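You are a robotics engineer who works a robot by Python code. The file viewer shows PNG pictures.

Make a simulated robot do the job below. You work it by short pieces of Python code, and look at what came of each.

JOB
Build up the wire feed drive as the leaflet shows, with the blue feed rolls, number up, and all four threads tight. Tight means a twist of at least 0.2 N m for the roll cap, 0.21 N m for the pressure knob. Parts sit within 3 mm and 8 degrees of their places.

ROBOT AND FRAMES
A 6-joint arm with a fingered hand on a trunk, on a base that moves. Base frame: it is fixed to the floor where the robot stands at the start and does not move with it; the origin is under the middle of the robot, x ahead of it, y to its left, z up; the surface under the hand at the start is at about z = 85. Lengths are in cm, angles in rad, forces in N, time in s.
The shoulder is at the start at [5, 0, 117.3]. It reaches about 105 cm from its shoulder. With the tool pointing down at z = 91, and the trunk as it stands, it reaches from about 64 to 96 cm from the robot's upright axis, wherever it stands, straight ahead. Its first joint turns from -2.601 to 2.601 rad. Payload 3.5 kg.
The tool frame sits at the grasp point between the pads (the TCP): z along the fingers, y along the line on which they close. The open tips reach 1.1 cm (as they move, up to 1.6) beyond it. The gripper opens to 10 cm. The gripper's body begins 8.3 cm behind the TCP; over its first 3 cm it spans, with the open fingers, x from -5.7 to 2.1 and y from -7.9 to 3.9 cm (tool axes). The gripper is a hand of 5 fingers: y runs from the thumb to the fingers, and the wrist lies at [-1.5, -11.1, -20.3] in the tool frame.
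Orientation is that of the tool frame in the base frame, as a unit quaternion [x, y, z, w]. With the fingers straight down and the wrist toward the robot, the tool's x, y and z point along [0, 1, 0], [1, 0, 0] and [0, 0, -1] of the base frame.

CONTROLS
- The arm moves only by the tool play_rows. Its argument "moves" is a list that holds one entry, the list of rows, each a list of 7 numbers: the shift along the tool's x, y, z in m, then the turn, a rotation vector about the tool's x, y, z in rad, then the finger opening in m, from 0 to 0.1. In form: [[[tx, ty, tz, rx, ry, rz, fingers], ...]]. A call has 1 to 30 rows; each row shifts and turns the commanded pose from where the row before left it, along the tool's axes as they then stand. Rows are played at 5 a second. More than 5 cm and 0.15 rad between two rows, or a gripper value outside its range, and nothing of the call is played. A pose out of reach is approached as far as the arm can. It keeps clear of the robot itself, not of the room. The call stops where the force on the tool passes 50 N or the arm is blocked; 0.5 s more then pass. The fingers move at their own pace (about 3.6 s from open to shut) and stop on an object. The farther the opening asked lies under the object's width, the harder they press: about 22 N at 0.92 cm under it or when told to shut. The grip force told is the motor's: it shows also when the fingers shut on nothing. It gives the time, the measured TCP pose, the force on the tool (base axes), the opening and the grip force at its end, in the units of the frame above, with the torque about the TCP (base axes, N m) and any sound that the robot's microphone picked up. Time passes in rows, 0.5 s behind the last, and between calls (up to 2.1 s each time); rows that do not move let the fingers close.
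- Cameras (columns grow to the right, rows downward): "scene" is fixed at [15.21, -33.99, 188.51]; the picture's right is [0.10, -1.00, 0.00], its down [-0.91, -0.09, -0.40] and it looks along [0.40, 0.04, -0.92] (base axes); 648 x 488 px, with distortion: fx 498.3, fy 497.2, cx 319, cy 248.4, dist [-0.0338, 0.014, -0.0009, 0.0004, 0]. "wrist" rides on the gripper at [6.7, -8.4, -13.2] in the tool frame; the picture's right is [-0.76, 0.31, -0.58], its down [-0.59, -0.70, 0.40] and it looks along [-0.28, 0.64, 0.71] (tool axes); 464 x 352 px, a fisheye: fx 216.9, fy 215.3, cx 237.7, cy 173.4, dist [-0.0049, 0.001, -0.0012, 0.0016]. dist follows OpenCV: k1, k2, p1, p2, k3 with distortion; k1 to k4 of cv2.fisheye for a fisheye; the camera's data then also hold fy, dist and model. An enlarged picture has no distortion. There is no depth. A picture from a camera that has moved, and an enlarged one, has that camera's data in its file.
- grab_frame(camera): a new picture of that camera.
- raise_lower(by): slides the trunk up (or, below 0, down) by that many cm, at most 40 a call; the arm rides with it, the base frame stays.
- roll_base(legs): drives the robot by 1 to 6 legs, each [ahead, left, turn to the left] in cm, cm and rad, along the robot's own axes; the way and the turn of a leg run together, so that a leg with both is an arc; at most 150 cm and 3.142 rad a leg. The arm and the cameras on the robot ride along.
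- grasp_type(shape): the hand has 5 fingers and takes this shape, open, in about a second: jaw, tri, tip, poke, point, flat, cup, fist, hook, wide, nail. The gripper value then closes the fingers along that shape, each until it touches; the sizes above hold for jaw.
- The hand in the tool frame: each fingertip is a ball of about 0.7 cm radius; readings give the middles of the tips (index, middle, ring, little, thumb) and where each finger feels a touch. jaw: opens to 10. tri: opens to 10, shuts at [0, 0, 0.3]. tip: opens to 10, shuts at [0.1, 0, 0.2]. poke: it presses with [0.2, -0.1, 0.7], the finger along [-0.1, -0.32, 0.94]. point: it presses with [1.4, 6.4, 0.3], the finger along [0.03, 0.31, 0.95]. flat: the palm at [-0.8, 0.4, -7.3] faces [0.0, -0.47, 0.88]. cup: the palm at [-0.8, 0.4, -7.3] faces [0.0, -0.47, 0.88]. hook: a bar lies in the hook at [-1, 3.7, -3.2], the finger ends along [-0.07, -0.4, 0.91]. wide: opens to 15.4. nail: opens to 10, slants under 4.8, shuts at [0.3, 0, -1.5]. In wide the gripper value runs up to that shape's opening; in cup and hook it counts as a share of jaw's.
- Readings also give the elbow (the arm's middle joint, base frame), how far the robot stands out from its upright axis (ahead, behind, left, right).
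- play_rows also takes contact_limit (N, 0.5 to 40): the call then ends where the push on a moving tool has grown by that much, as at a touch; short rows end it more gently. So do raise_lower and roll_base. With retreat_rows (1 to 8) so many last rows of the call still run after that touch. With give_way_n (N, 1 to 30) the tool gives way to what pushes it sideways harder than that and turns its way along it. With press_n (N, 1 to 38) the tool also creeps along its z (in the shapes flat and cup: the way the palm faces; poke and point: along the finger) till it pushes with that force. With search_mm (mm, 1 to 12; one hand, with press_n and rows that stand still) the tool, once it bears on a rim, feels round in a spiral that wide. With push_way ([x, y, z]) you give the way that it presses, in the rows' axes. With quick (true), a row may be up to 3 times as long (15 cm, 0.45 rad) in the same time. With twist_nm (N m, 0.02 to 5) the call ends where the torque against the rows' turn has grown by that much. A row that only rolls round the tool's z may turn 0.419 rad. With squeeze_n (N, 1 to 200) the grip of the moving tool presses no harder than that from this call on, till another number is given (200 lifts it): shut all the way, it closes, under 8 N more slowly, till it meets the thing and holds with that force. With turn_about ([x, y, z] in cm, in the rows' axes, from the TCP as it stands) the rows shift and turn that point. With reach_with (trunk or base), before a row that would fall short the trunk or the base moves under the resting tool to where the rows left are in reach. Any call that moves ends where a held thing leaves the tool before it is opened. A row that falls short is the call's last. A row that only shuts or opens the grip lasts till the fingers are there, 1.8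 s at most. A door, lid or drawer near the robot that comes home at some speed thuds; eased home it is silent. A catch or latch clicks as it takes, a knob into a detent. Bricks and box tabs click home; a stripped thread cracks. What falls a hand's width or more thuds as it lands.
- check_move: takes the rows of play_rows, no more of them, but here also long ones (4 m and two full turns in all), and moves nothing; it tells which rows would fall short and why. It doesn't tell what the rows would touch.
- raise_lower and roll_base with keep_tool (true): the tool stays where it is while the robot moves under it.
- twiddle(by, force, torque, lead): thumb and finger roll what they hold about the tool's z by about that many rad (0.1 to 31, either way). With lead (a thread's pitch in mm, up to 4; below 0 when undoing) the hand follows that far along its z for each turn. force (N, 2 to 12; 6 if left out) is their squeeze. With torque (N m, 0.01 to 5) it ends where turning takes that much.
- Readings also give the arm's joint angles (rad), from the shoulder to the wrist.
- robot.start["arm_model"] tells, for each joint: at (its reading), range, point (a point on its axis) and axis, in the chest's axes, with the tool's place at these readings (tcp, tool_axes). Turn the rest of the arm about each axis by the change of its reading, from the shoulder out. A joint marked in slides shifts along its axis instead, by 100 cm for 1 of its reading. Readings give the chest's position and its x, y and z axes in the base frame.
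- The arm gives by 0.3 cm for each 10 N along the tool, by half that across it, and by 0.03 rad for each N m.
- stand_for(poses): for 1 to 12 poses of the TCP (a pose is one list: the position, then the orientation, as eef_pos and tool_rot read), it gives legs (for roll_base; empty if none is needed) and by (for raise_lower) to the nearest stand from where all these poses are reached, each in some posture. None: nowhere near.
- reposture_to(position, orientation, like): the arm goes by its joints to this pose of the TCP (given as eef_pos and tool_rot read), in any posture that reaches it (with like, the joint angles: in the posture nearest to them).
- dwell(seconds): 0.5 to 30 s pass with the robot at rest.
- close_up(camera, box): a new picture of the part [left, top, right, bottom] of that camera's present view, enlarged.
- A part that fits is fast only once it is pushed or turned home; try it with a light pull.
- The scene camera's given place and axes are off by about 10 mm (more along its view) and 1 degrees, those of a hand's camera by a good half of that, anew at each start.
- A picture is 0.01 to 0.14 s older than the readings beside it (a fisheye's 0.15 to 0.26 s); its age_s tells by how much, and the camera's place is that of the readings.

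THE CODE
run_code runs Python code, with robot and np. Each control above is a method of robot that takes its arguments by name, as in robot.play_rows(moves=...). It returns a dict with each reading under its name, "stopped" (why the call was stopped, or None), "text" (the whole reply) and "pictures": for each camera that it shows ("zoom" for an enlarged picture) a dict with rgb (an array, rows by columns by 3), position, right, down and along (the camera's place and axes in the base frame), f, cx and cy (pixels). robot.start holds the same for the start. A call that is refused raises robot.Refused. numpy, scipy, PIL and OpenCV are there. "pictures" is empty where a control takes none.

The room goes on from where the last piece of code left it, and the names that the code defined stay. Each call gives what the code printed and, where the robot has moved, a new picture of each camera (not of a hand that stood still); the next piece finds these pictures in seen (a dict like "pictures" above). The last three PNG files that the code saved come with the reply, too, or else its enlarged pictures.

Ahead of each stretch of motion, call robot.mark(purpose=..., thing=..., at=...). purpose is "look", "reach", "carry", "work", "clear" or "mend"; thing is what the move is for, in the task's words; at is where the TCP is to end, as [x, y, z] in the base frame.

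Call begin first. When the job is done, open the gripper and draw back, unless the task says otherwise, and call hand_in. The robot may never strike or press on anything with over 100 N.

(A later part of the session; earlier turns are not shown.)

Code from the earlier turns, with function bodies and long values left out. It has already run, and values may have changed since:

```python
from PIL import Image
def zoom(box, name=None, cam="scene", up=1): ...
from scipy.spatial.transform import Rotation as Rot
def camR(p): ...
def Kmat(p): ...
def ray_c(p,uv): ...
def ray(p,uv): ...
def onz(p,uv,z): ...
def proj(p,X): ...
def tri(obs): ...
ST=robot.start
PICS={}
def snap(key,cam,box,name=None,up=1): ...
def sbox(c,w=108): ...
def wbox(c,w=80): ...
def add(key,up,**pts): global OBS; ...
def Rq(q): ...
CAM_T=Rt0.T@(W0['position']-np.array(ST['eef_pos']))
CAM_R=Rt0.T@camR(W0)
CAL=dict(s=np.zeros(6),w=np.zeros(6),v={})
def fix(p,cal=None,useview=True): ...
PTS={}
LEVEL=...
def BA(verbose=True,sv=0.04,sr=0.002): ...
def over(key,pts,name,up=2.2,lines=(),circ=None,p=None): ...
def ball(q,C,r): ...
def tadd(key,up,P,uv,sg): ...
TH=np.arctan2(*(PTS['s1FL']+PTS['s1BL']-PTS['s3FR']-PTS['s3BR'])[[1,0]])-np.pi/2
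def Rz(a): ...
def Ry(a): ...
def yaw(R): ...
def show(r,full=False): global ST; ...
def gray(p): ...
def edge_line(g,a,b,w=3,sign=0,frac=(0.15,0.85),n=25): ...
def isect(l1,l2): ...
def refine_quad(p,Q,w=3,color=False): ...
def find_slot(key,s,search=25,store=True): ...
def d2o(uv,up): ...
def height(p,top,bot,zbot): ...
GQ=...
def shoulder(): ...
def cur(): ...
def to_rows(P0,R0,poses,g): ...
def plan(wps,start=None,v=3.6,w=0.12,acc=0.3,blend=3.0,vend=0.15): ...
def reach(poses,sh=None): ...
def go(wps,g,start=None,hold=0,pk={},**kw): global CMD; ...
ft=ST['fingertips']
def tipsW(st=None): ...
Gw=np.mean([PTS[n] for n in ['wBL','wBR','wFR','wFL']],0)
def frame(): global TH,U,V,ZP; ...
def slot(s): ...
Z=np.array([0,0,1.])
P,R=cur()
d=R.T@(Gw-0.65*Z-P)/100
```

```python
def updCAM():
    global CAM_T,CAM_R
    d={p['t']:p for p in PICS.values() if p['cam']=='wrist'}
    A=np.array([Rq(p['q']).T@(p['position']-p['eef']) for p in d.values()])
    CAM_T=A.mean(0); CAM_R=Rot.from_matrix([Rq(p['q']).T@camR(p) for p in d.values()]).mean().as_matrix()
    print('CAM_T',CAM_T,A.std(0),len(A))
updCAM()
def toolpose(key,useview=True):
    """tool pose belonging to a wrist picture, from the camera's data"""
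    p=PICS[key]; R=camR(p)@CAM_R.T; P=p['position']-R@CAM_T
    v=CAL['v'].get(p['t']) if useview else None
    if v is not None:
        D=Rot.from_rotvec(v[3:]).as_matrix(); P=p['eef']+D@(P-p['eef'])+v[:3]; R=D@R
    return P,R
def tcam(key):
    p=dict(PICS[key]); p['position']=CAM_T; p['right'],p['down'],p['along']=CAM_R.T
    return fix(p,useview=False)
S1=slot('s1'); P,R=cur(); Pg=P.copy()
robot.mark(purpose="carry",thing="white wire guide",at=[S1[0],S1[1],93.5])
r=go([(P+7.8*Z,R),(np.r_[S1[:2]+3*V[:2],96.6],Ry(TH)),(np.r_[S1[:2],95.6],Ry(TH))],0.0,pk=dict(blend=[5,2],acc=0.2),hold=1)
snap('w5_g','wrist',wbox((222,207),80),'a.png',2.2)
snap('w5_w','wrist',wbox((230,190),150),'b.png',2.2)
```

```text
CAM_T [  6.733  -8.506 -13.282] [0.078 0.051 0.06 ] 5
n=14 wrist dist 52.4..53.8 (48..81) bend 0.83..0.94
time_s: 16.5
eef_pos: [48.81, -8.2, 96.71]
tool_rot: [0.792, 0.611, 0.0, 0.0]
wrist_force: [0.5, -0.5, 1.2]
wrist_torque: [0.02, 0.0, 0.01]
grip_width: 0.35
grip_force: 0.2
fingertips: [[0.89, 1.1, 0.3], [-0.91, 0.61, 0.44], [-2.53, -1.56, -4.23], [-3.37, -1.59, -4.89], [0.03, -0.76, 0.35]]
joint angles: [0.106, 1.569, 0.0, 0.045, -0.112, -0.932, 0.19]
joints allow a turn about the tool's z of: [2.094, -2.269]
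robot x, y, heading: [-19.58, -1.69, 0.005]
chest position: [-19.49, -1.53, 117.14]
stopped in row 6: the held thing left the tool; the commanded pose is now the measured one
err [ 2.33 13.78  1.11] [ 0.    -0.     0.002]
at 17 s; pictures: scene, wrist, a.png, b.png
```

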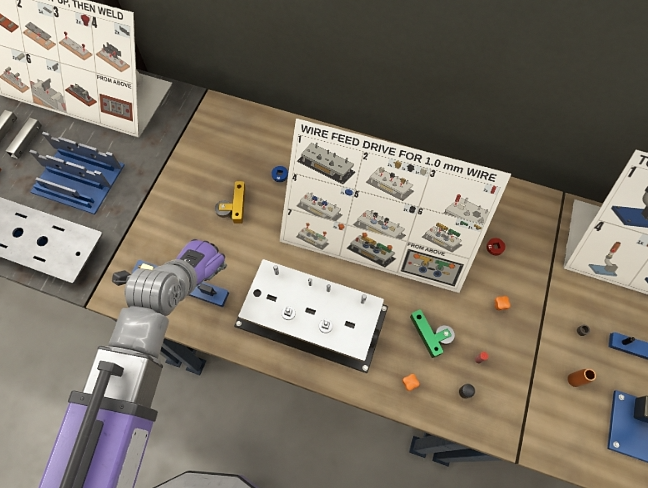

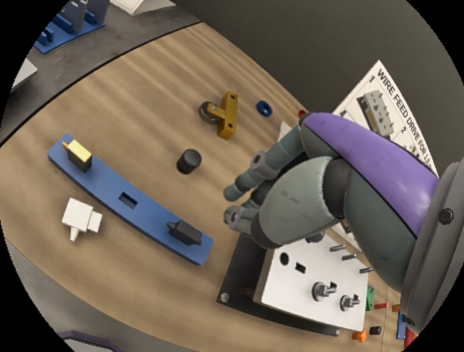

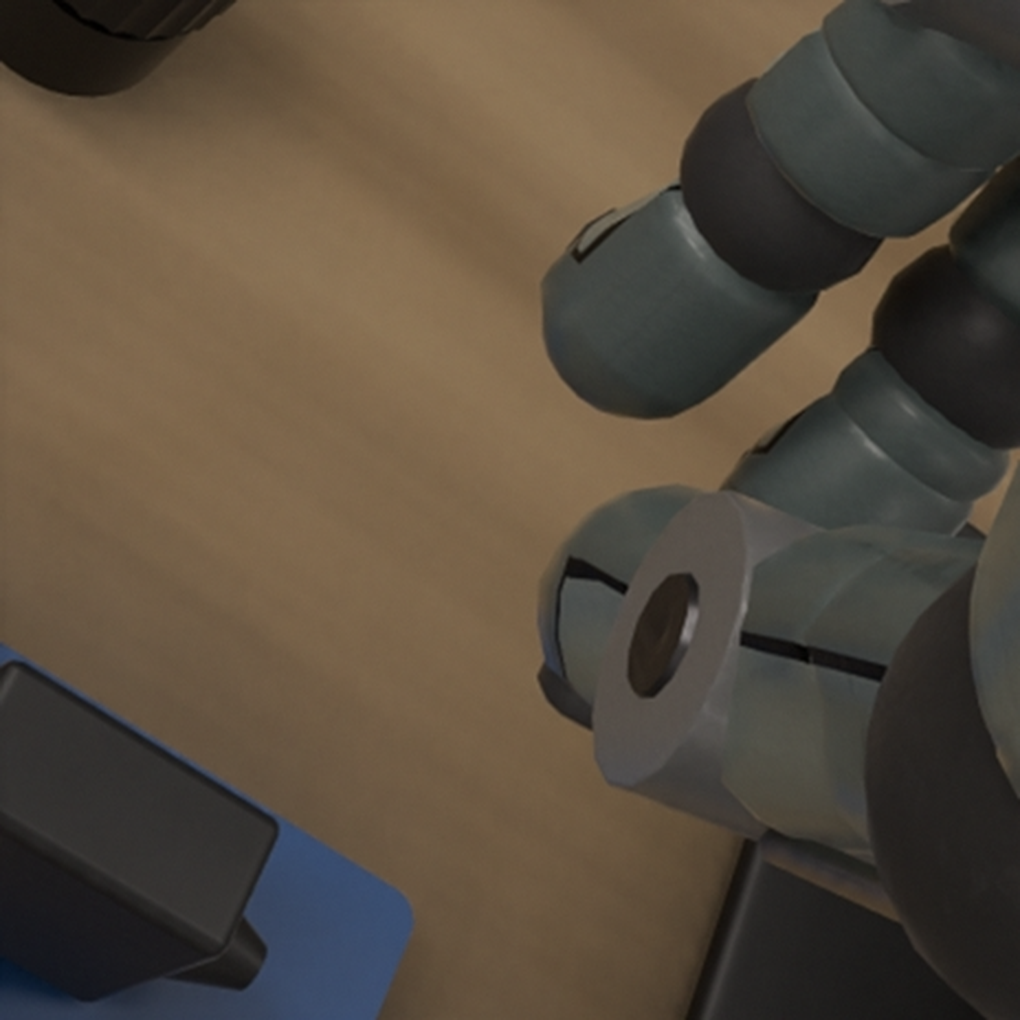

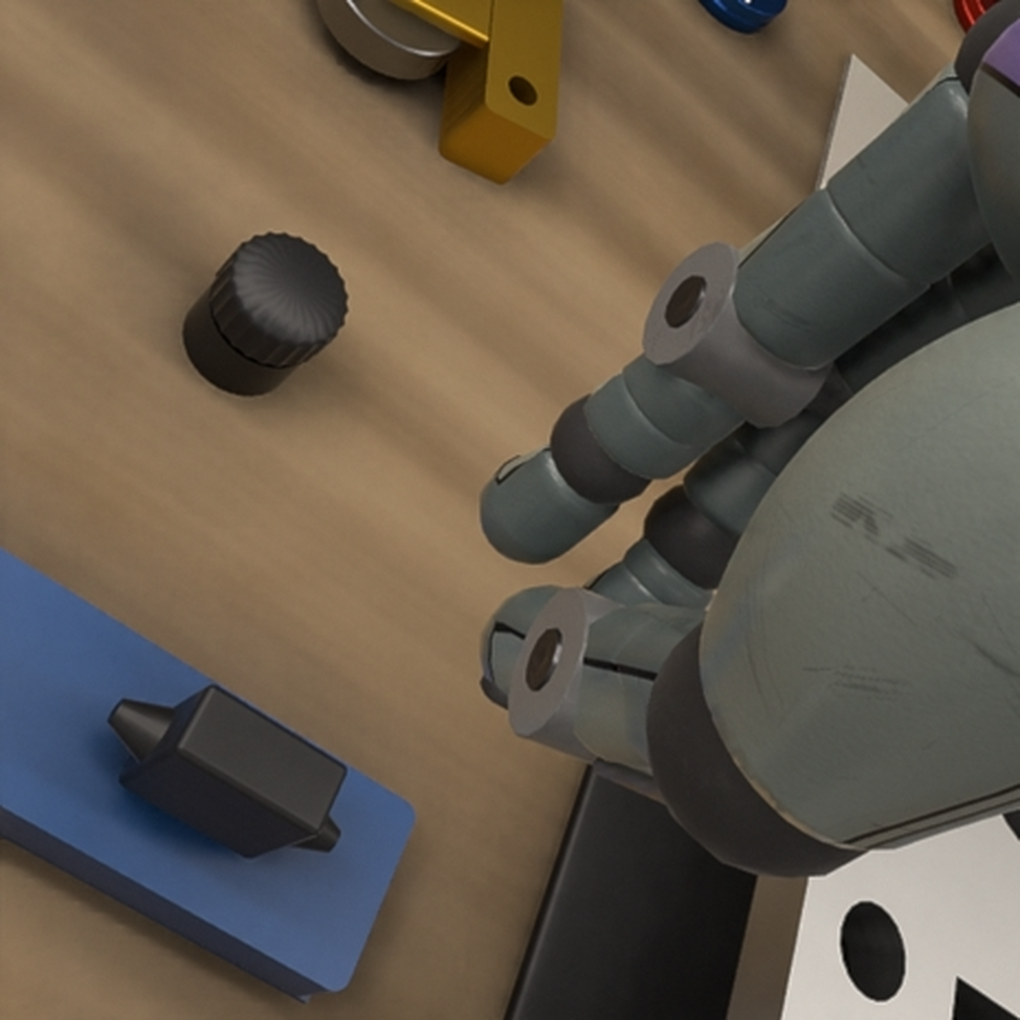

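```python
snap('w5_white','wrist',wbox((85,218),70),'a.png',2.2)
snap('w5_rack','wrist',wbox((128,200),110),'b.png',2.2)
snap('w5_pl','wrist',wbox((318,272),100),'c.png',2.2)
snap('w5_black','wrist',wbox((185,232),70))
snap('w5_cap','wrist',wbox((189,161),70))
snap('w5_yel','wrist',wbox((240,112),90))
snap('w5_far','wrist',wbox((300,115),80))
snap('w5_brass','wrist',wbox((80,155),70))
```

```text
at 17 s; pictures: a.png, b.png, c.png
```

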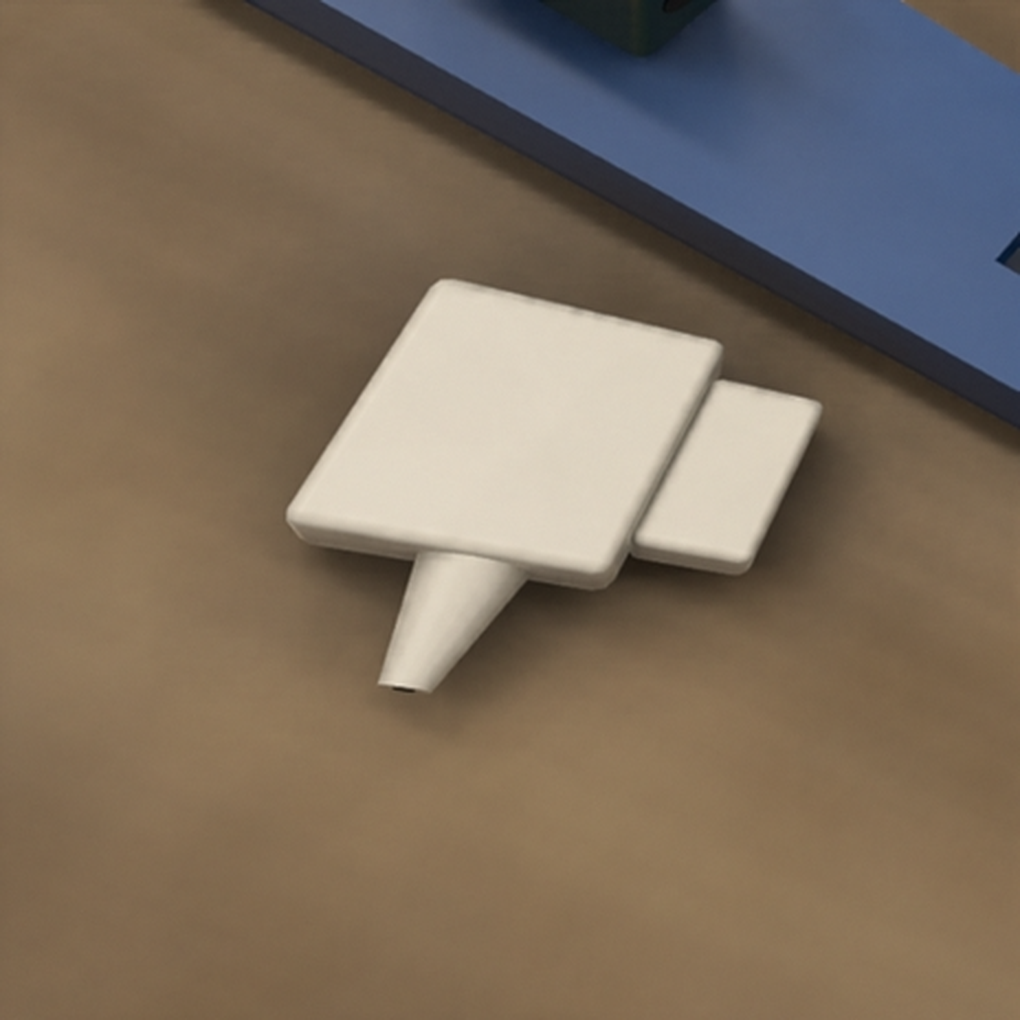

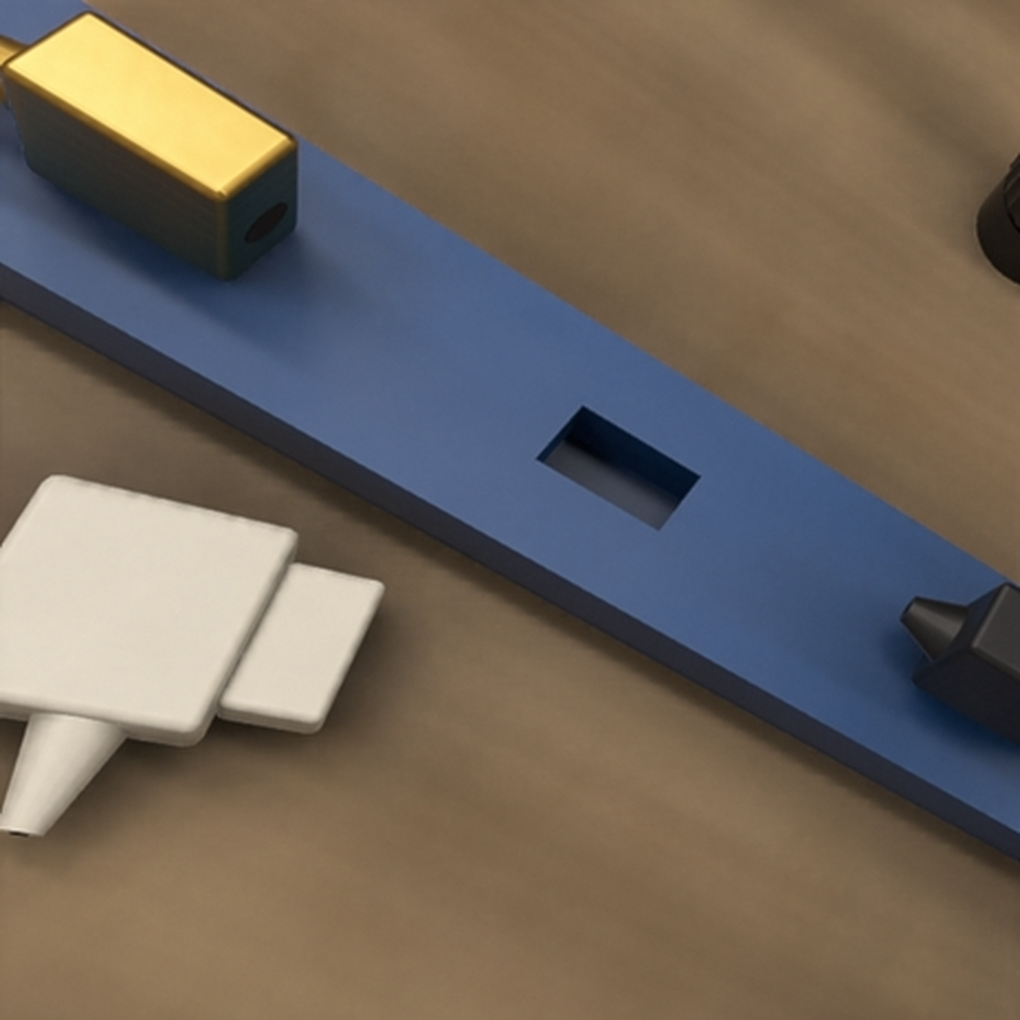

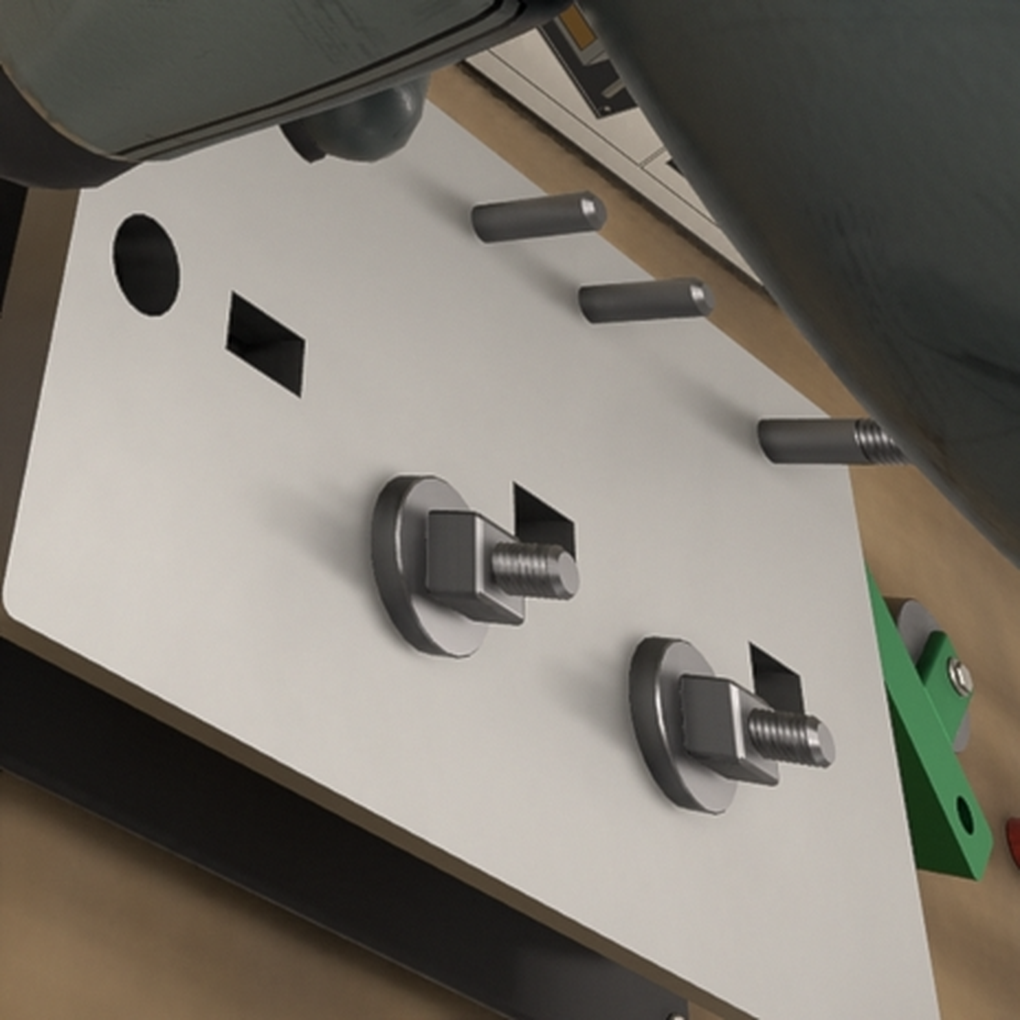

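```python
add('w5_pl',2.2,hole=(146,265),s2BL=(513,481),s2BR=(574,522),s3BL=(749,641),s3BR=(801,676),shL=(569,576),shR=(826,746),pinL=(601,213),pinR=(709,298),gSm=(965,815))
find_slot('w5_pl','s1')
add('w5_w',2.2,ySm=(523,91)); add('w3_far',2.2,yBig=(150,437))
add('w3_g',2.2,wBL=(553,314),wBR=(886,556),wFR=(832,719),wFL=(487,473))
BA(sv=0.06); frame(); updCAM()
Gw=np.mean([PTS[n] for n in ['wBL','wBR','wFR','wFL']],0); print(Gw)
ZR=Gw[2]-2.65
q=fix(PICS['w5_rack']); Q=refine_quad(PICS['w5_rack'],d2o([(583,405),(701,477),(661,530),(536,459)],2.2),color=True)
X=onz(q,Q,ZR); print('rack slot',X.mean(0),np.linalg.norm(X[0]-X[1]),np.linalg.norm(X[0]-X[3]))
print('rack bottom',height(fix(PICS['s_rack']),d2o((1163,800),2),d2o((1150,776),2),ZR))
print('green bottom',height(fix(PICS['w0_green']),d2o((483,690),2.2),d2o((570,619),2.2),PTS['gBig'][2]),PTS['gBig'])
print('yel bottom',height(fix(PICS['s_yel']),d2o((636,696),1.7),d2o((615,633),1.7),PTS['gBig'][2]))
ZT=85.0
q=fix(PICS['w5_white'])
B=onz(q,d2o([(437,276),(727,342),(607,574),(282,520)],2.2),ZT+1.2); print(B,B.mean(0))
T=onz(q,d2o([(718,380),(826,403),(749,563),(632,543)],2.2),ZT+1.1)
N=onz(q,d2o([(379,683),(432,691),(415,555),(527,580)],2.2),ZT+0.6)
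t=(B[1]+B[2]-B[0]-B[3]); t/=np.linalg.norm(t); a=(B[2]+B[3]-B[0]-B[1]); a/=np.linalg.norm(a)
print('t',t,np.degrees(np.arctan2(t[1],t[0])),'a',a,np.degrees(np.arctan2(a[1],a[0])))
M=np.array([t,a]).T
print((B-B.mean(0))@M,(T-B.mean(0))@M,(N-B.mean(0))@M)
print('uv',B.mean(0)@U,B.mean(0)@V,'rack slot',X.mean(0)@U,X.mean(0)@V)
for n in ['hole','shL','shR','pinL','pinR','studL','studR']: print(n,(PTS[n]-slot('s2'))@np.array([U,V,Z]).T)
for n in ['s1','s2','s3']: print(n,slot(n)@np.array([U,V,Z]).T)
Image.fromarray(PICS['w5_far']['rgb']).resize((1020,1020),Image.LANCZOS).save('a.png')
```

```text
w5_pl s1 [136.8  -2.    1. ] [[-1.5, 1.3], [-1.7, 1.3], [-1.5, 1.2], [-1.5, 1.3]]
w0_plR rms 0.028 [('pinR', np.float64(0.069))]
w0_plate rms 0.039 [('studL', np.float64(0.068))]
tool w0_green [0.63 5.46 0.05] [-0.065  0.064  0.009]
tool w0_cap [-1.06  5.73  0.47] [-0.095  0.006  0.011]
tool w0_cap [-2.76  5.73  0.03] [-0.025  0.08   0.003]
tool w0_thumb [ 0.   -5.83  0.26] [ 0.039  0.095 -0.045]
tool w2_g [0.85 2.72 0.4 ] [ 0.024 -0.115  0.003]
tool w2_g [-0.89  2.75  0.41] [ 0.026 -0.04   0.001]
tool w2_g [ 0.   -2.86  0.3 ] [ 0.048  0.021 -0.004]
cost 30.165851048764356
scene [-0.793 -0.179 -1.114  0.004  0.017  0.011] [0.333 0.32  0.271 0.003 0.003 0.002]
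wrist [-0.142  0.55   0.473 -0.     0.003  0.005] [0.059 0.069 0.226 0.002 0.002 0.001]
view 4.6 [ 0.    -0.027 -0.008 -0.     0.    -0.001]
view 10.8 [-0.035  0.002 -0.032  0.001  0.001  0.001]
view 12.6 [-0.01   0.023  0.002 -0.    -0.001  0.   ]
view 16.5 [ 0.032 -0.03   0.032  0.001  0.     0.   ]
TH -14.762476658266392 ZP 91.38728997671932
CAM_T [  6.75   -8.505 -13.282] [0.081 0.047 0.055] 6
[50.005 -0.712 89.22 ]
rack slot [49.977 -0.676 86.57 ] 2.046601000456743 1.0595764260233629
rack bottom [ 45.434 -10.933  85.12 ]
green bottom [ 38.107 -56.486  84.824] [ 46.182 -53.214  87.208]
yel bottom [ 66.193 -11.203  84.848]
[[47.835  5.46  86.2  ]
 [47.94   2.688 86.2  ]
 [45.196  2.58  86.2  ]
 [45.099  5.347 86.2  ]] [46.518  4.019 86.2  ]
t [ 0.036 -0.999  0.   ] -87.91451183536672 a [-0.999 -0.04   0.   ] -177.7005950483712
[[-1.392 -1.374]
 [ 1.382 -1.368]
 [ 1.39   1.378]
 [-1.379  1.364]] [[ 1.471 -0.936]
 [ 2.6   -0.939]
 [ 2.589  1.007]
 [ 1.456  1.006]] [[-0.04   2.686]
 [ 0.406  2.698]
 [-0.339  1.415]
 [ 0.679  1.488]]
uv 43.95818632315129 15.739329298591397 rack slot 48.49958979644609 12.081245280731434
hole [-0.011 11.692 -0.   ]
shL [-2.01   3.999  2.893]
shR [-2.003 -3.985  2.891]
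pinL [5.46  2.007 2.683]
pinR [ 5.476 -1.987  2.682]
studL [5.498 9.529 3.454]
studR [ 5.507 -9.468  3.453]
s1 [50.537 -9.393 91.387]
s2 [ 50.534 -17.883  91.387]
s3 [ 50.536 -26.385  91.387]
at 17 s; pictures: a.png
```

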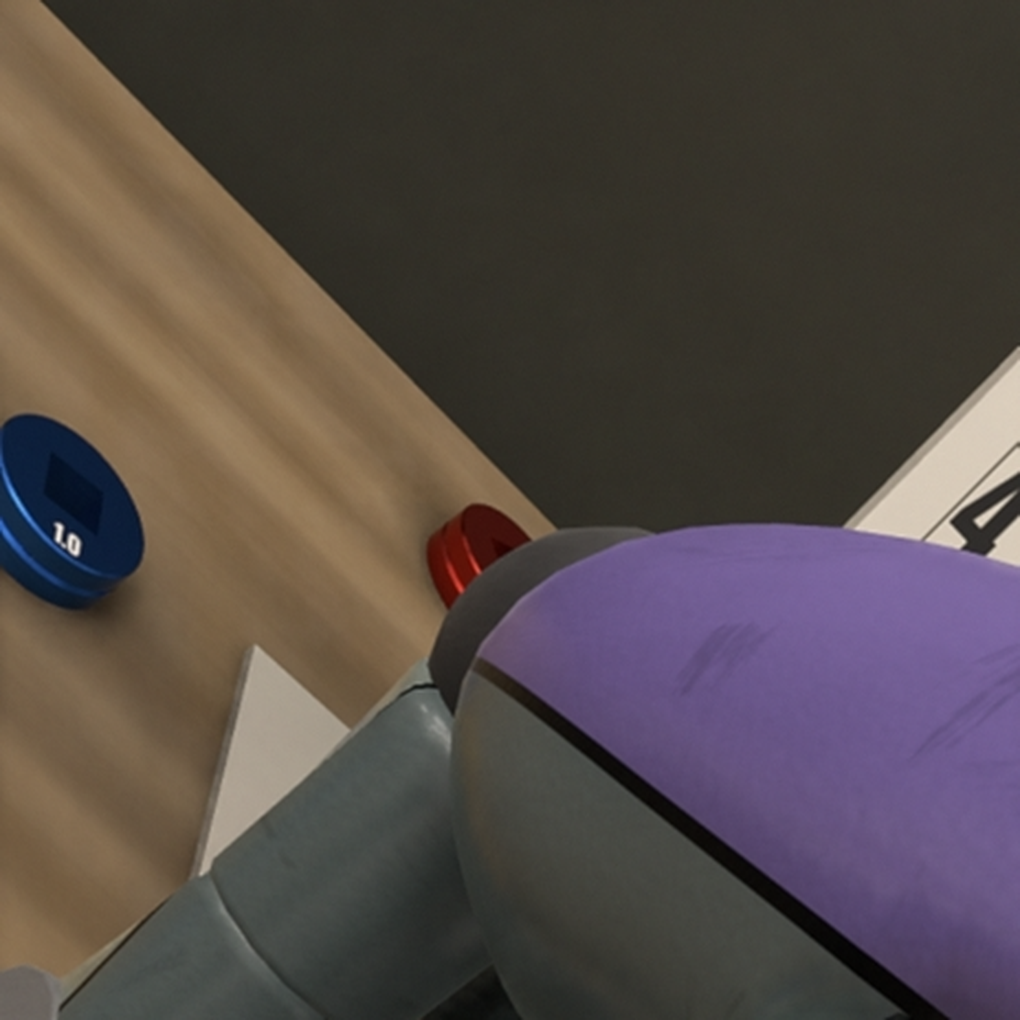

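```python
ZT=84.85
Xk=onz(fix(PICS['w5_w']),d2o([(212,682),(349,767),(316,830),(171,742)],2.2),Gw[2]); Gk=Xk.mean(0)
Xb=onz(fix(PICS['w5_rack']),d2o([(88,7),(301,139),(223,202),(0,66)],2.2),Gw[2]); Gb=Xb.mean(0)
F=np.array([U,V,Z]).T
print(Gk@F,Gw@F,Gb@F)
for n in GQ: print(n,onz(fix(PICS['s_rack']),d2o(GQ[n],2),Gw[2]).mean(0)@F)
robot.mark(purpose="reach",thing="black wire guide",at=list(Gk-0.8*Z))
show(robot.grasp_type(shape="tip"))
r=go([(Gk+3*Z,Ry(TH)),(Gk-0.8*Z,Ry(TH))],2.6,pk=dict(v=1.2,blend=2),hold=1)
snap('w6_g','wrist',wbox((228,203),80))
over('w6_g',Xk,'a.png',lines=[ball(fix(PICS['w6_g']),t,r) for t,r in zip(np.array(tipsW())[[0,1,4]],[.7,.7,.8])])
```

```text
[48.577  5.14  89.22 ] [48.536 12.053 89.22 ] [48.536 19.067 89.22 ]
white [48.533 12.051 89.22 ]
brass [48.514 19.027 89.22 ]
black [48.54   5.034 89.22 ]
time_s: 17.8
eef_pos: [48.79, -8.23, 96.72]
tool_rot: [0.792, 0.611, -0.001, 0.0]
wrist_force: [-0.1, -0.4, 0.5]
wrist_torque: [0.01, 0.0, -0.03]
grip_width: 9.67
grip_force: 0.1
fingertips: [[0.19, 5.16, 0.13], [-0.92, -1.23, -2.79], [-2.43, -1.62, -4.1], [-3.37, -1.59, -4.89], [0.01, -5.5, 0.45]]
joint angles: [0.106, 1.569, 0.0, 0.045, -0.117, -0.934, 0.194]
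robot x, y, heading: [-19.58, -1.69, 0.005]
chest position: [-19.49, -1.51, 117.14]
n=12 wrist dist 52.1..52.5 (48..81) bend 0.78..0.93
time_s: 20.5
eef_pos: [48.32, -7.31, 88.33]
tool_rot: [0.792, 0.611, -0.001, 0.0]
wrist_force: [0.0, 0.6, -0.7]
wrist_torque: [-0.04, 0.04, 0.01]
grip_width: 2.77
grip_force: 0.0
fingertips: [[-0.01, 1.9, 0.42], [-0.88, -1.19, -3.24], [-2.47, -1.76, -4.07], [-3.39, -1.64, -4.91], [-0.01, -2.12, 0.28]]
joint angles: [0.091, 1.408, 0.0, 0.047, -0.148, -0.777, 0.243]
joints allow a turn about the tool's z of: [2.269, -2.618]
robot x, y, heading: [-19.58, -1.69, 0.005]
chest position: [-19.49, -1.5, 117.14]
err [ 0.036  0.098 -0.09 ] [-0.001  0.002  0.001]
at 21 s; pictures: scene, wrist, a.png
```

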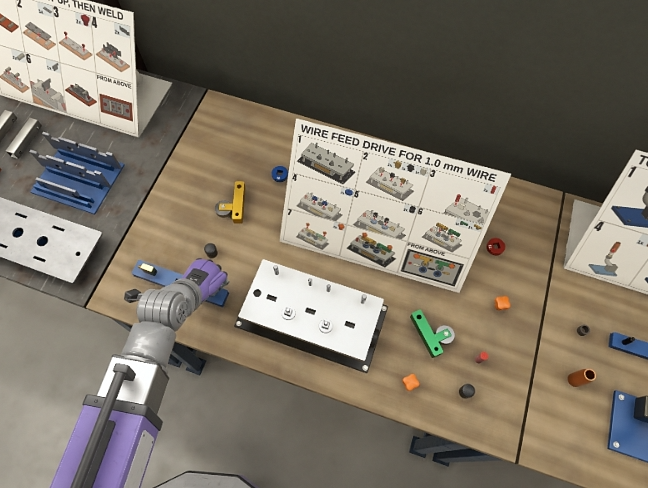

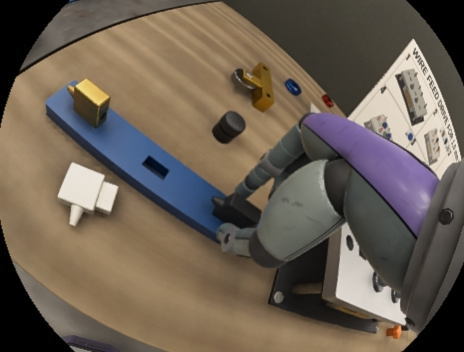

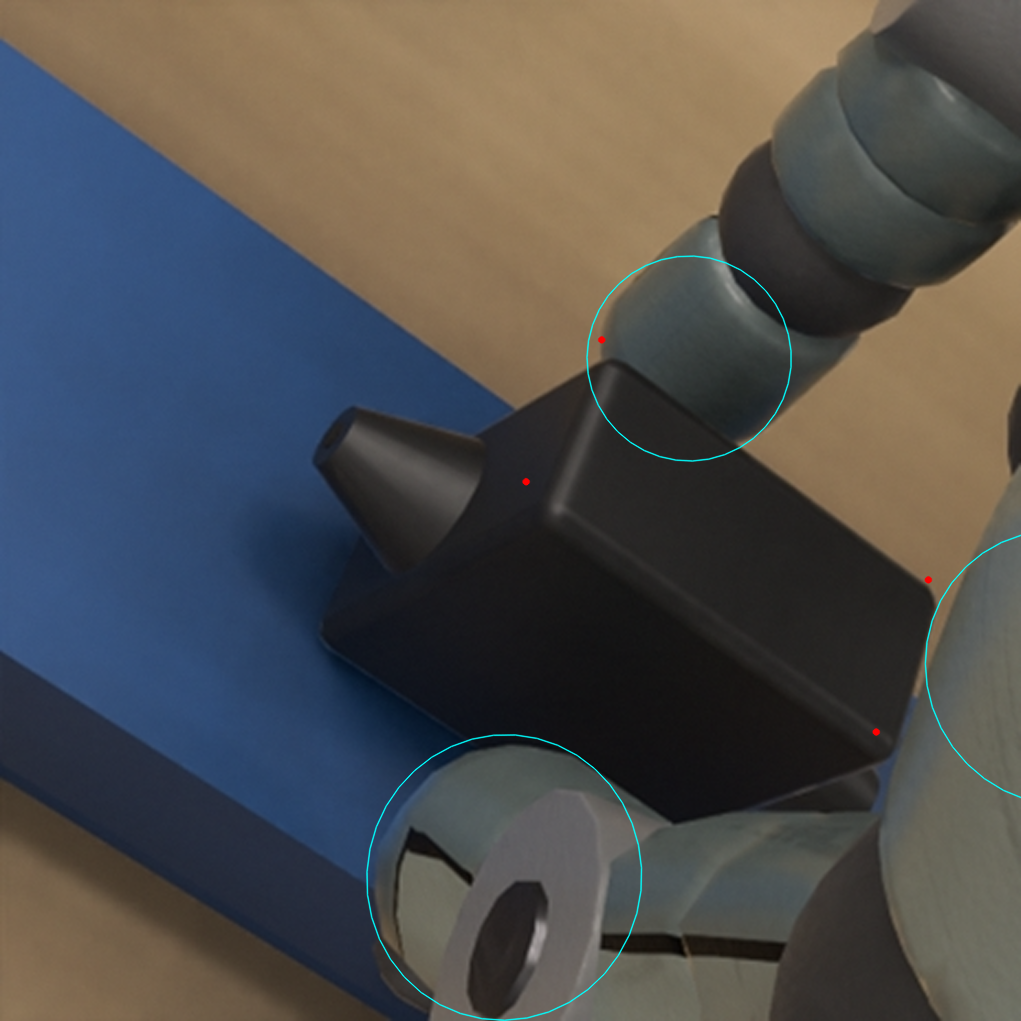

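```python
snap('w6_white','wrist',wbox((85,195),80))
Gk=F@np.array([48.54,5.05,89.22]); Gb=F@np.array([48.53,19.05,89.22])
r=show(robot.play_rows(moves=[[[-0.0017,0,0,0,0,0,0.02]]+[[0,0,0,0,0,0,0.0]]*3],squeeze_n=7))
snap('w7_g','wrist',wbox((228,203),80),'a.png',2.2)
```

```text
time_s: 22.6
eef_pos: [48.25, -7.28, 88.56]
tool_rot: [0.792, 0.611, -0.001, 0.0]
wrist_force: [0.0, 0.6, -0.6]
mean force: [0.11, 0.18, -0.03]
wrist_torque: [-0.03, -0.01, -0.02]
grip_width: 0.84
grip_force: 6.2
fingertips: [[0.08, 1.19, 0.35], [-0.8, -1.63, -4.46], [-2.35, -2.0, -5.13], [-3.34, -1.8, -6.02], [-0.04, -1.04, 0.28]]
touch: [[0.14, 0.69, 0.31], -, -, -, [0.03, -0.57, 0.3]]
joint angles: [0.091, 1.41, 0.0, 0.045, -0.147, -0.777, 0.241]
joints allow a turn about the tool's z of: [2.269, -2.618]
robot x, y, heading: [-19.58, -1.69, 0.005]
chest position: [-19.49, -1.51, 117.14]
at 23 s; pictures: scene, wrist, a.png
```

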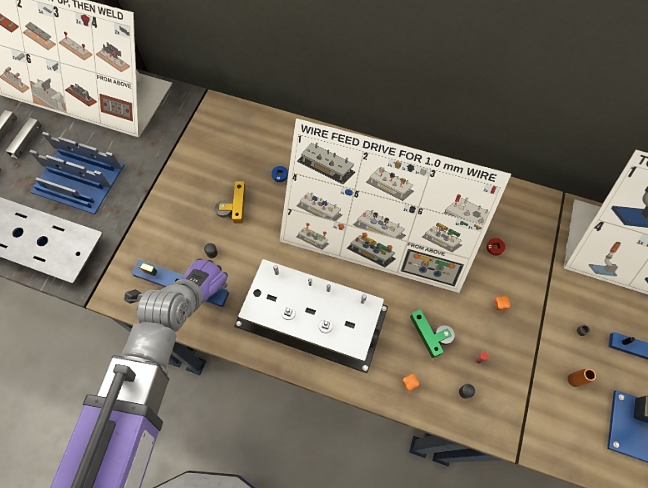

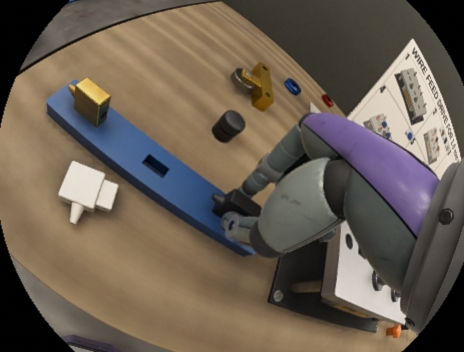

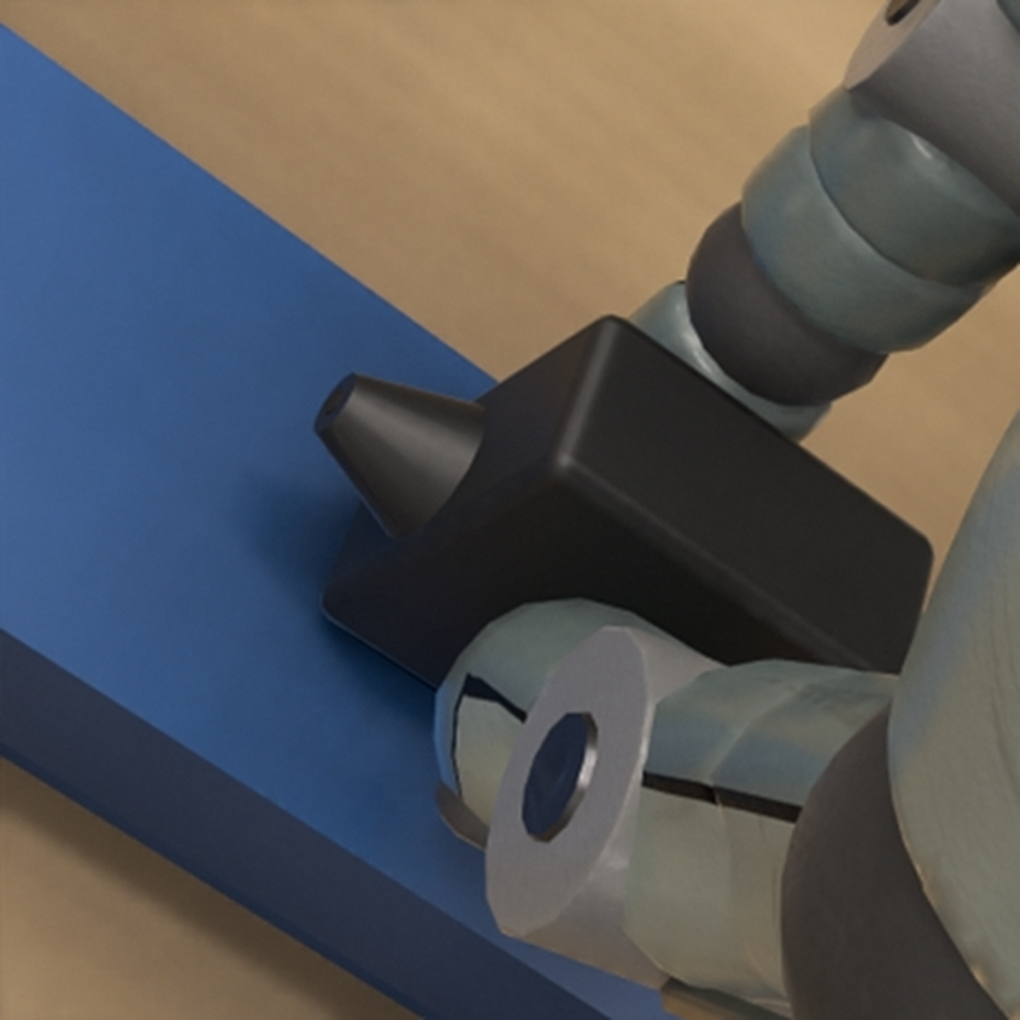

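```python
S2=slot('s2')
robot.mark(purpose="carry",thing="black wire guide",at=[S2[0],S2[1],93.3])
r=show(robot.play_rows(moves=[[[0,0,-d/100,0,0,0,0.0] for d in (0.3,0.5,0.6,0.6,0.6,0.4)]]))
snap('w8_g','wrist',wbox((228,203),80),'a.png',2.2)
```

```text
time_s: 24.2
eef_pos: [48.14, -7.64, 91.5]
tool_rot: [0.792, 0.611, -0.001, 0.0]
wrist_force: [-0.2, -0.1, 1.0]
wrist_torque: [0.01, 0.0, 0.03]
grip_width: 0.83
grip_force: 6.9
fingertips: [[0.08, 1.19, 0.35], [-0.78, -1.53, -4.89], [-2.29, -1.92, -5.5], [-3.23, -1.7, -6.15], [-0.04, -1.04, 0.28]]
touch: [[0.01, 0.67, 0.3], -, -, -, [0.04, -0.64, 0.31]]
joint angles: [0.094, 1.468, 0.0, 0.042, -0.136, -0.834, 0.223]
joints allow a turn about the tool's z of: [2.269, -2.618]
robot x, y, heading: [-19.58, -1.69, 0.005]
chest position: [-19.49, -1.51, 117.14]
at 24 s; pictures: scene, wrist, a.png
```

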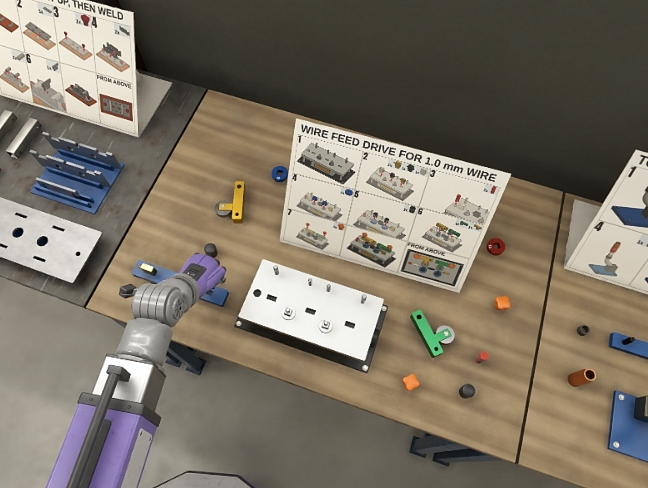

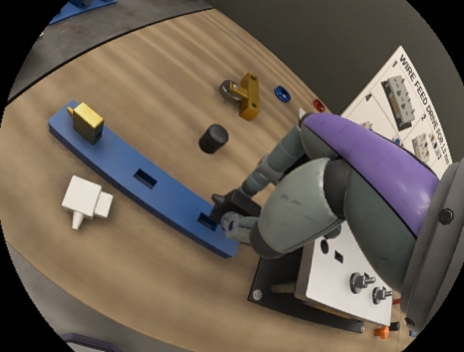

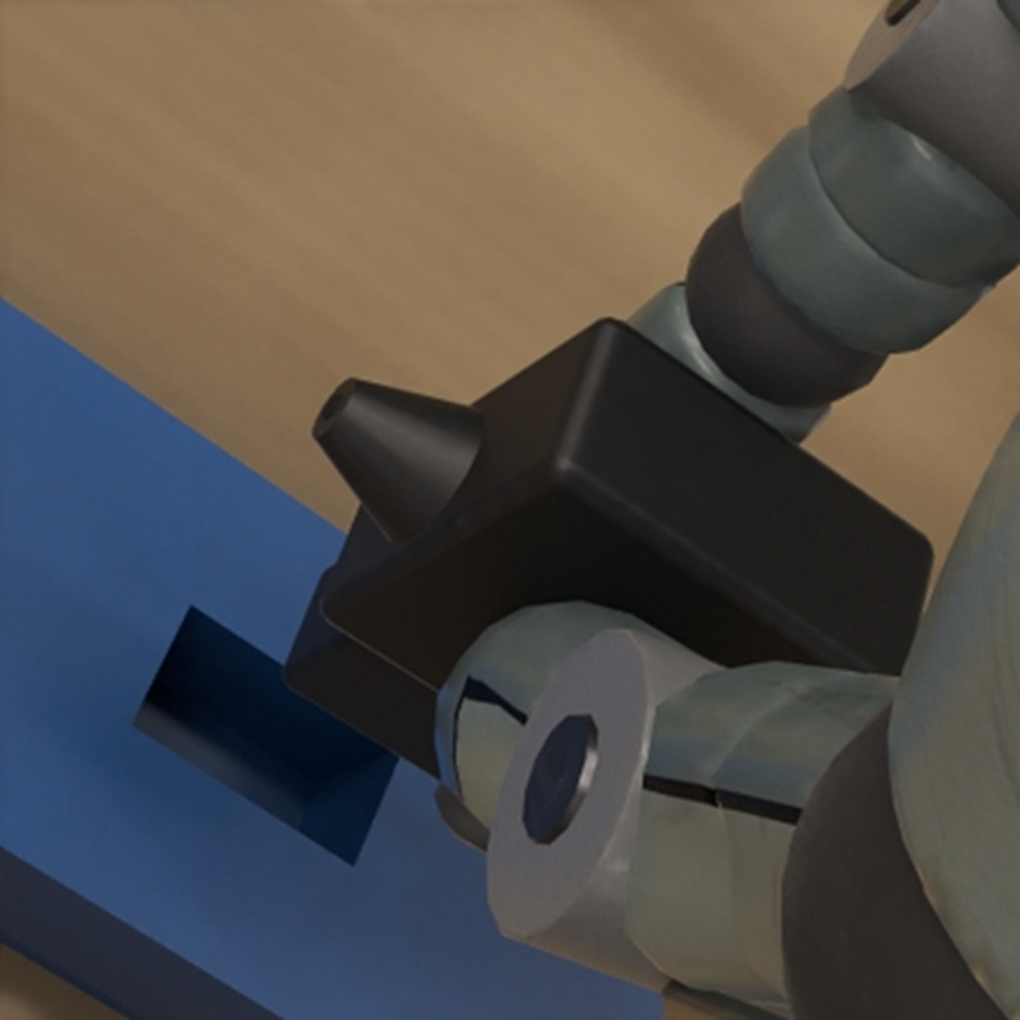

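```python
snap('w8_white','wrist',wbox((88,200),80)); snap('w8_far','wrist',wbox((310,110),80))
P,R=cur()
r=go([(np.r_[P[:2],98.3],R),(np.r_[S2[:2]+1.0*V[:2],98.3],Ry(TH)),(np.r_[S2[:2],95.3],Ry(TH))],0.0,pk=dict(blend=[5,2.5],acc=0.2,v=3),hold=1)
snap('w9_g','wrist',wbox((228,203),80),'a.png',2.2)
snap('w9_w','wrist',wbox((180,180),150),'b.png',2.2)
```

```text
n=16 wrist dist 51.6..54.9 (48..81) bend 0.85..0.97
time_s: 28.3
eef_pos: [44.72, -30.05, 95.2]
tool_rot: [0.792, 0.611, -0.001, 0.0]
wrist_force: [0.5, 0.0, -0.3]
wrist_torque: [-0.04, 0.02, 0.0]
grip_width: 0.8
grip_force: 6.7
fingertips: [[0.08, 1.19, 0.35], [-0.78, -1.53, -4.89], [-2.29, -1.92, -5.5], [-3.08, -1.75, -6.27], [-0.04, -1.04, 0.28]]
touch: [[0.11, 0.73, 0.35], -, -, -, [0.06, -0.59, 0.23]]
joint angles: [0.517, 1.539, 0.0, 0.073, 0.19, -0.918, -0.323]
joints allow a turn about the tool's z of: [2.443, -2.094]
robot x, y, heading: [-19.58, -1.69, 0.005]
chest position: [-19.63, -1.48, 117.19]
err [ 0.411  0.12  -0.1  ] [-0.001  0.002  0.001]
at 28 s; pictures: scene, wrist, a.png, b.png
```

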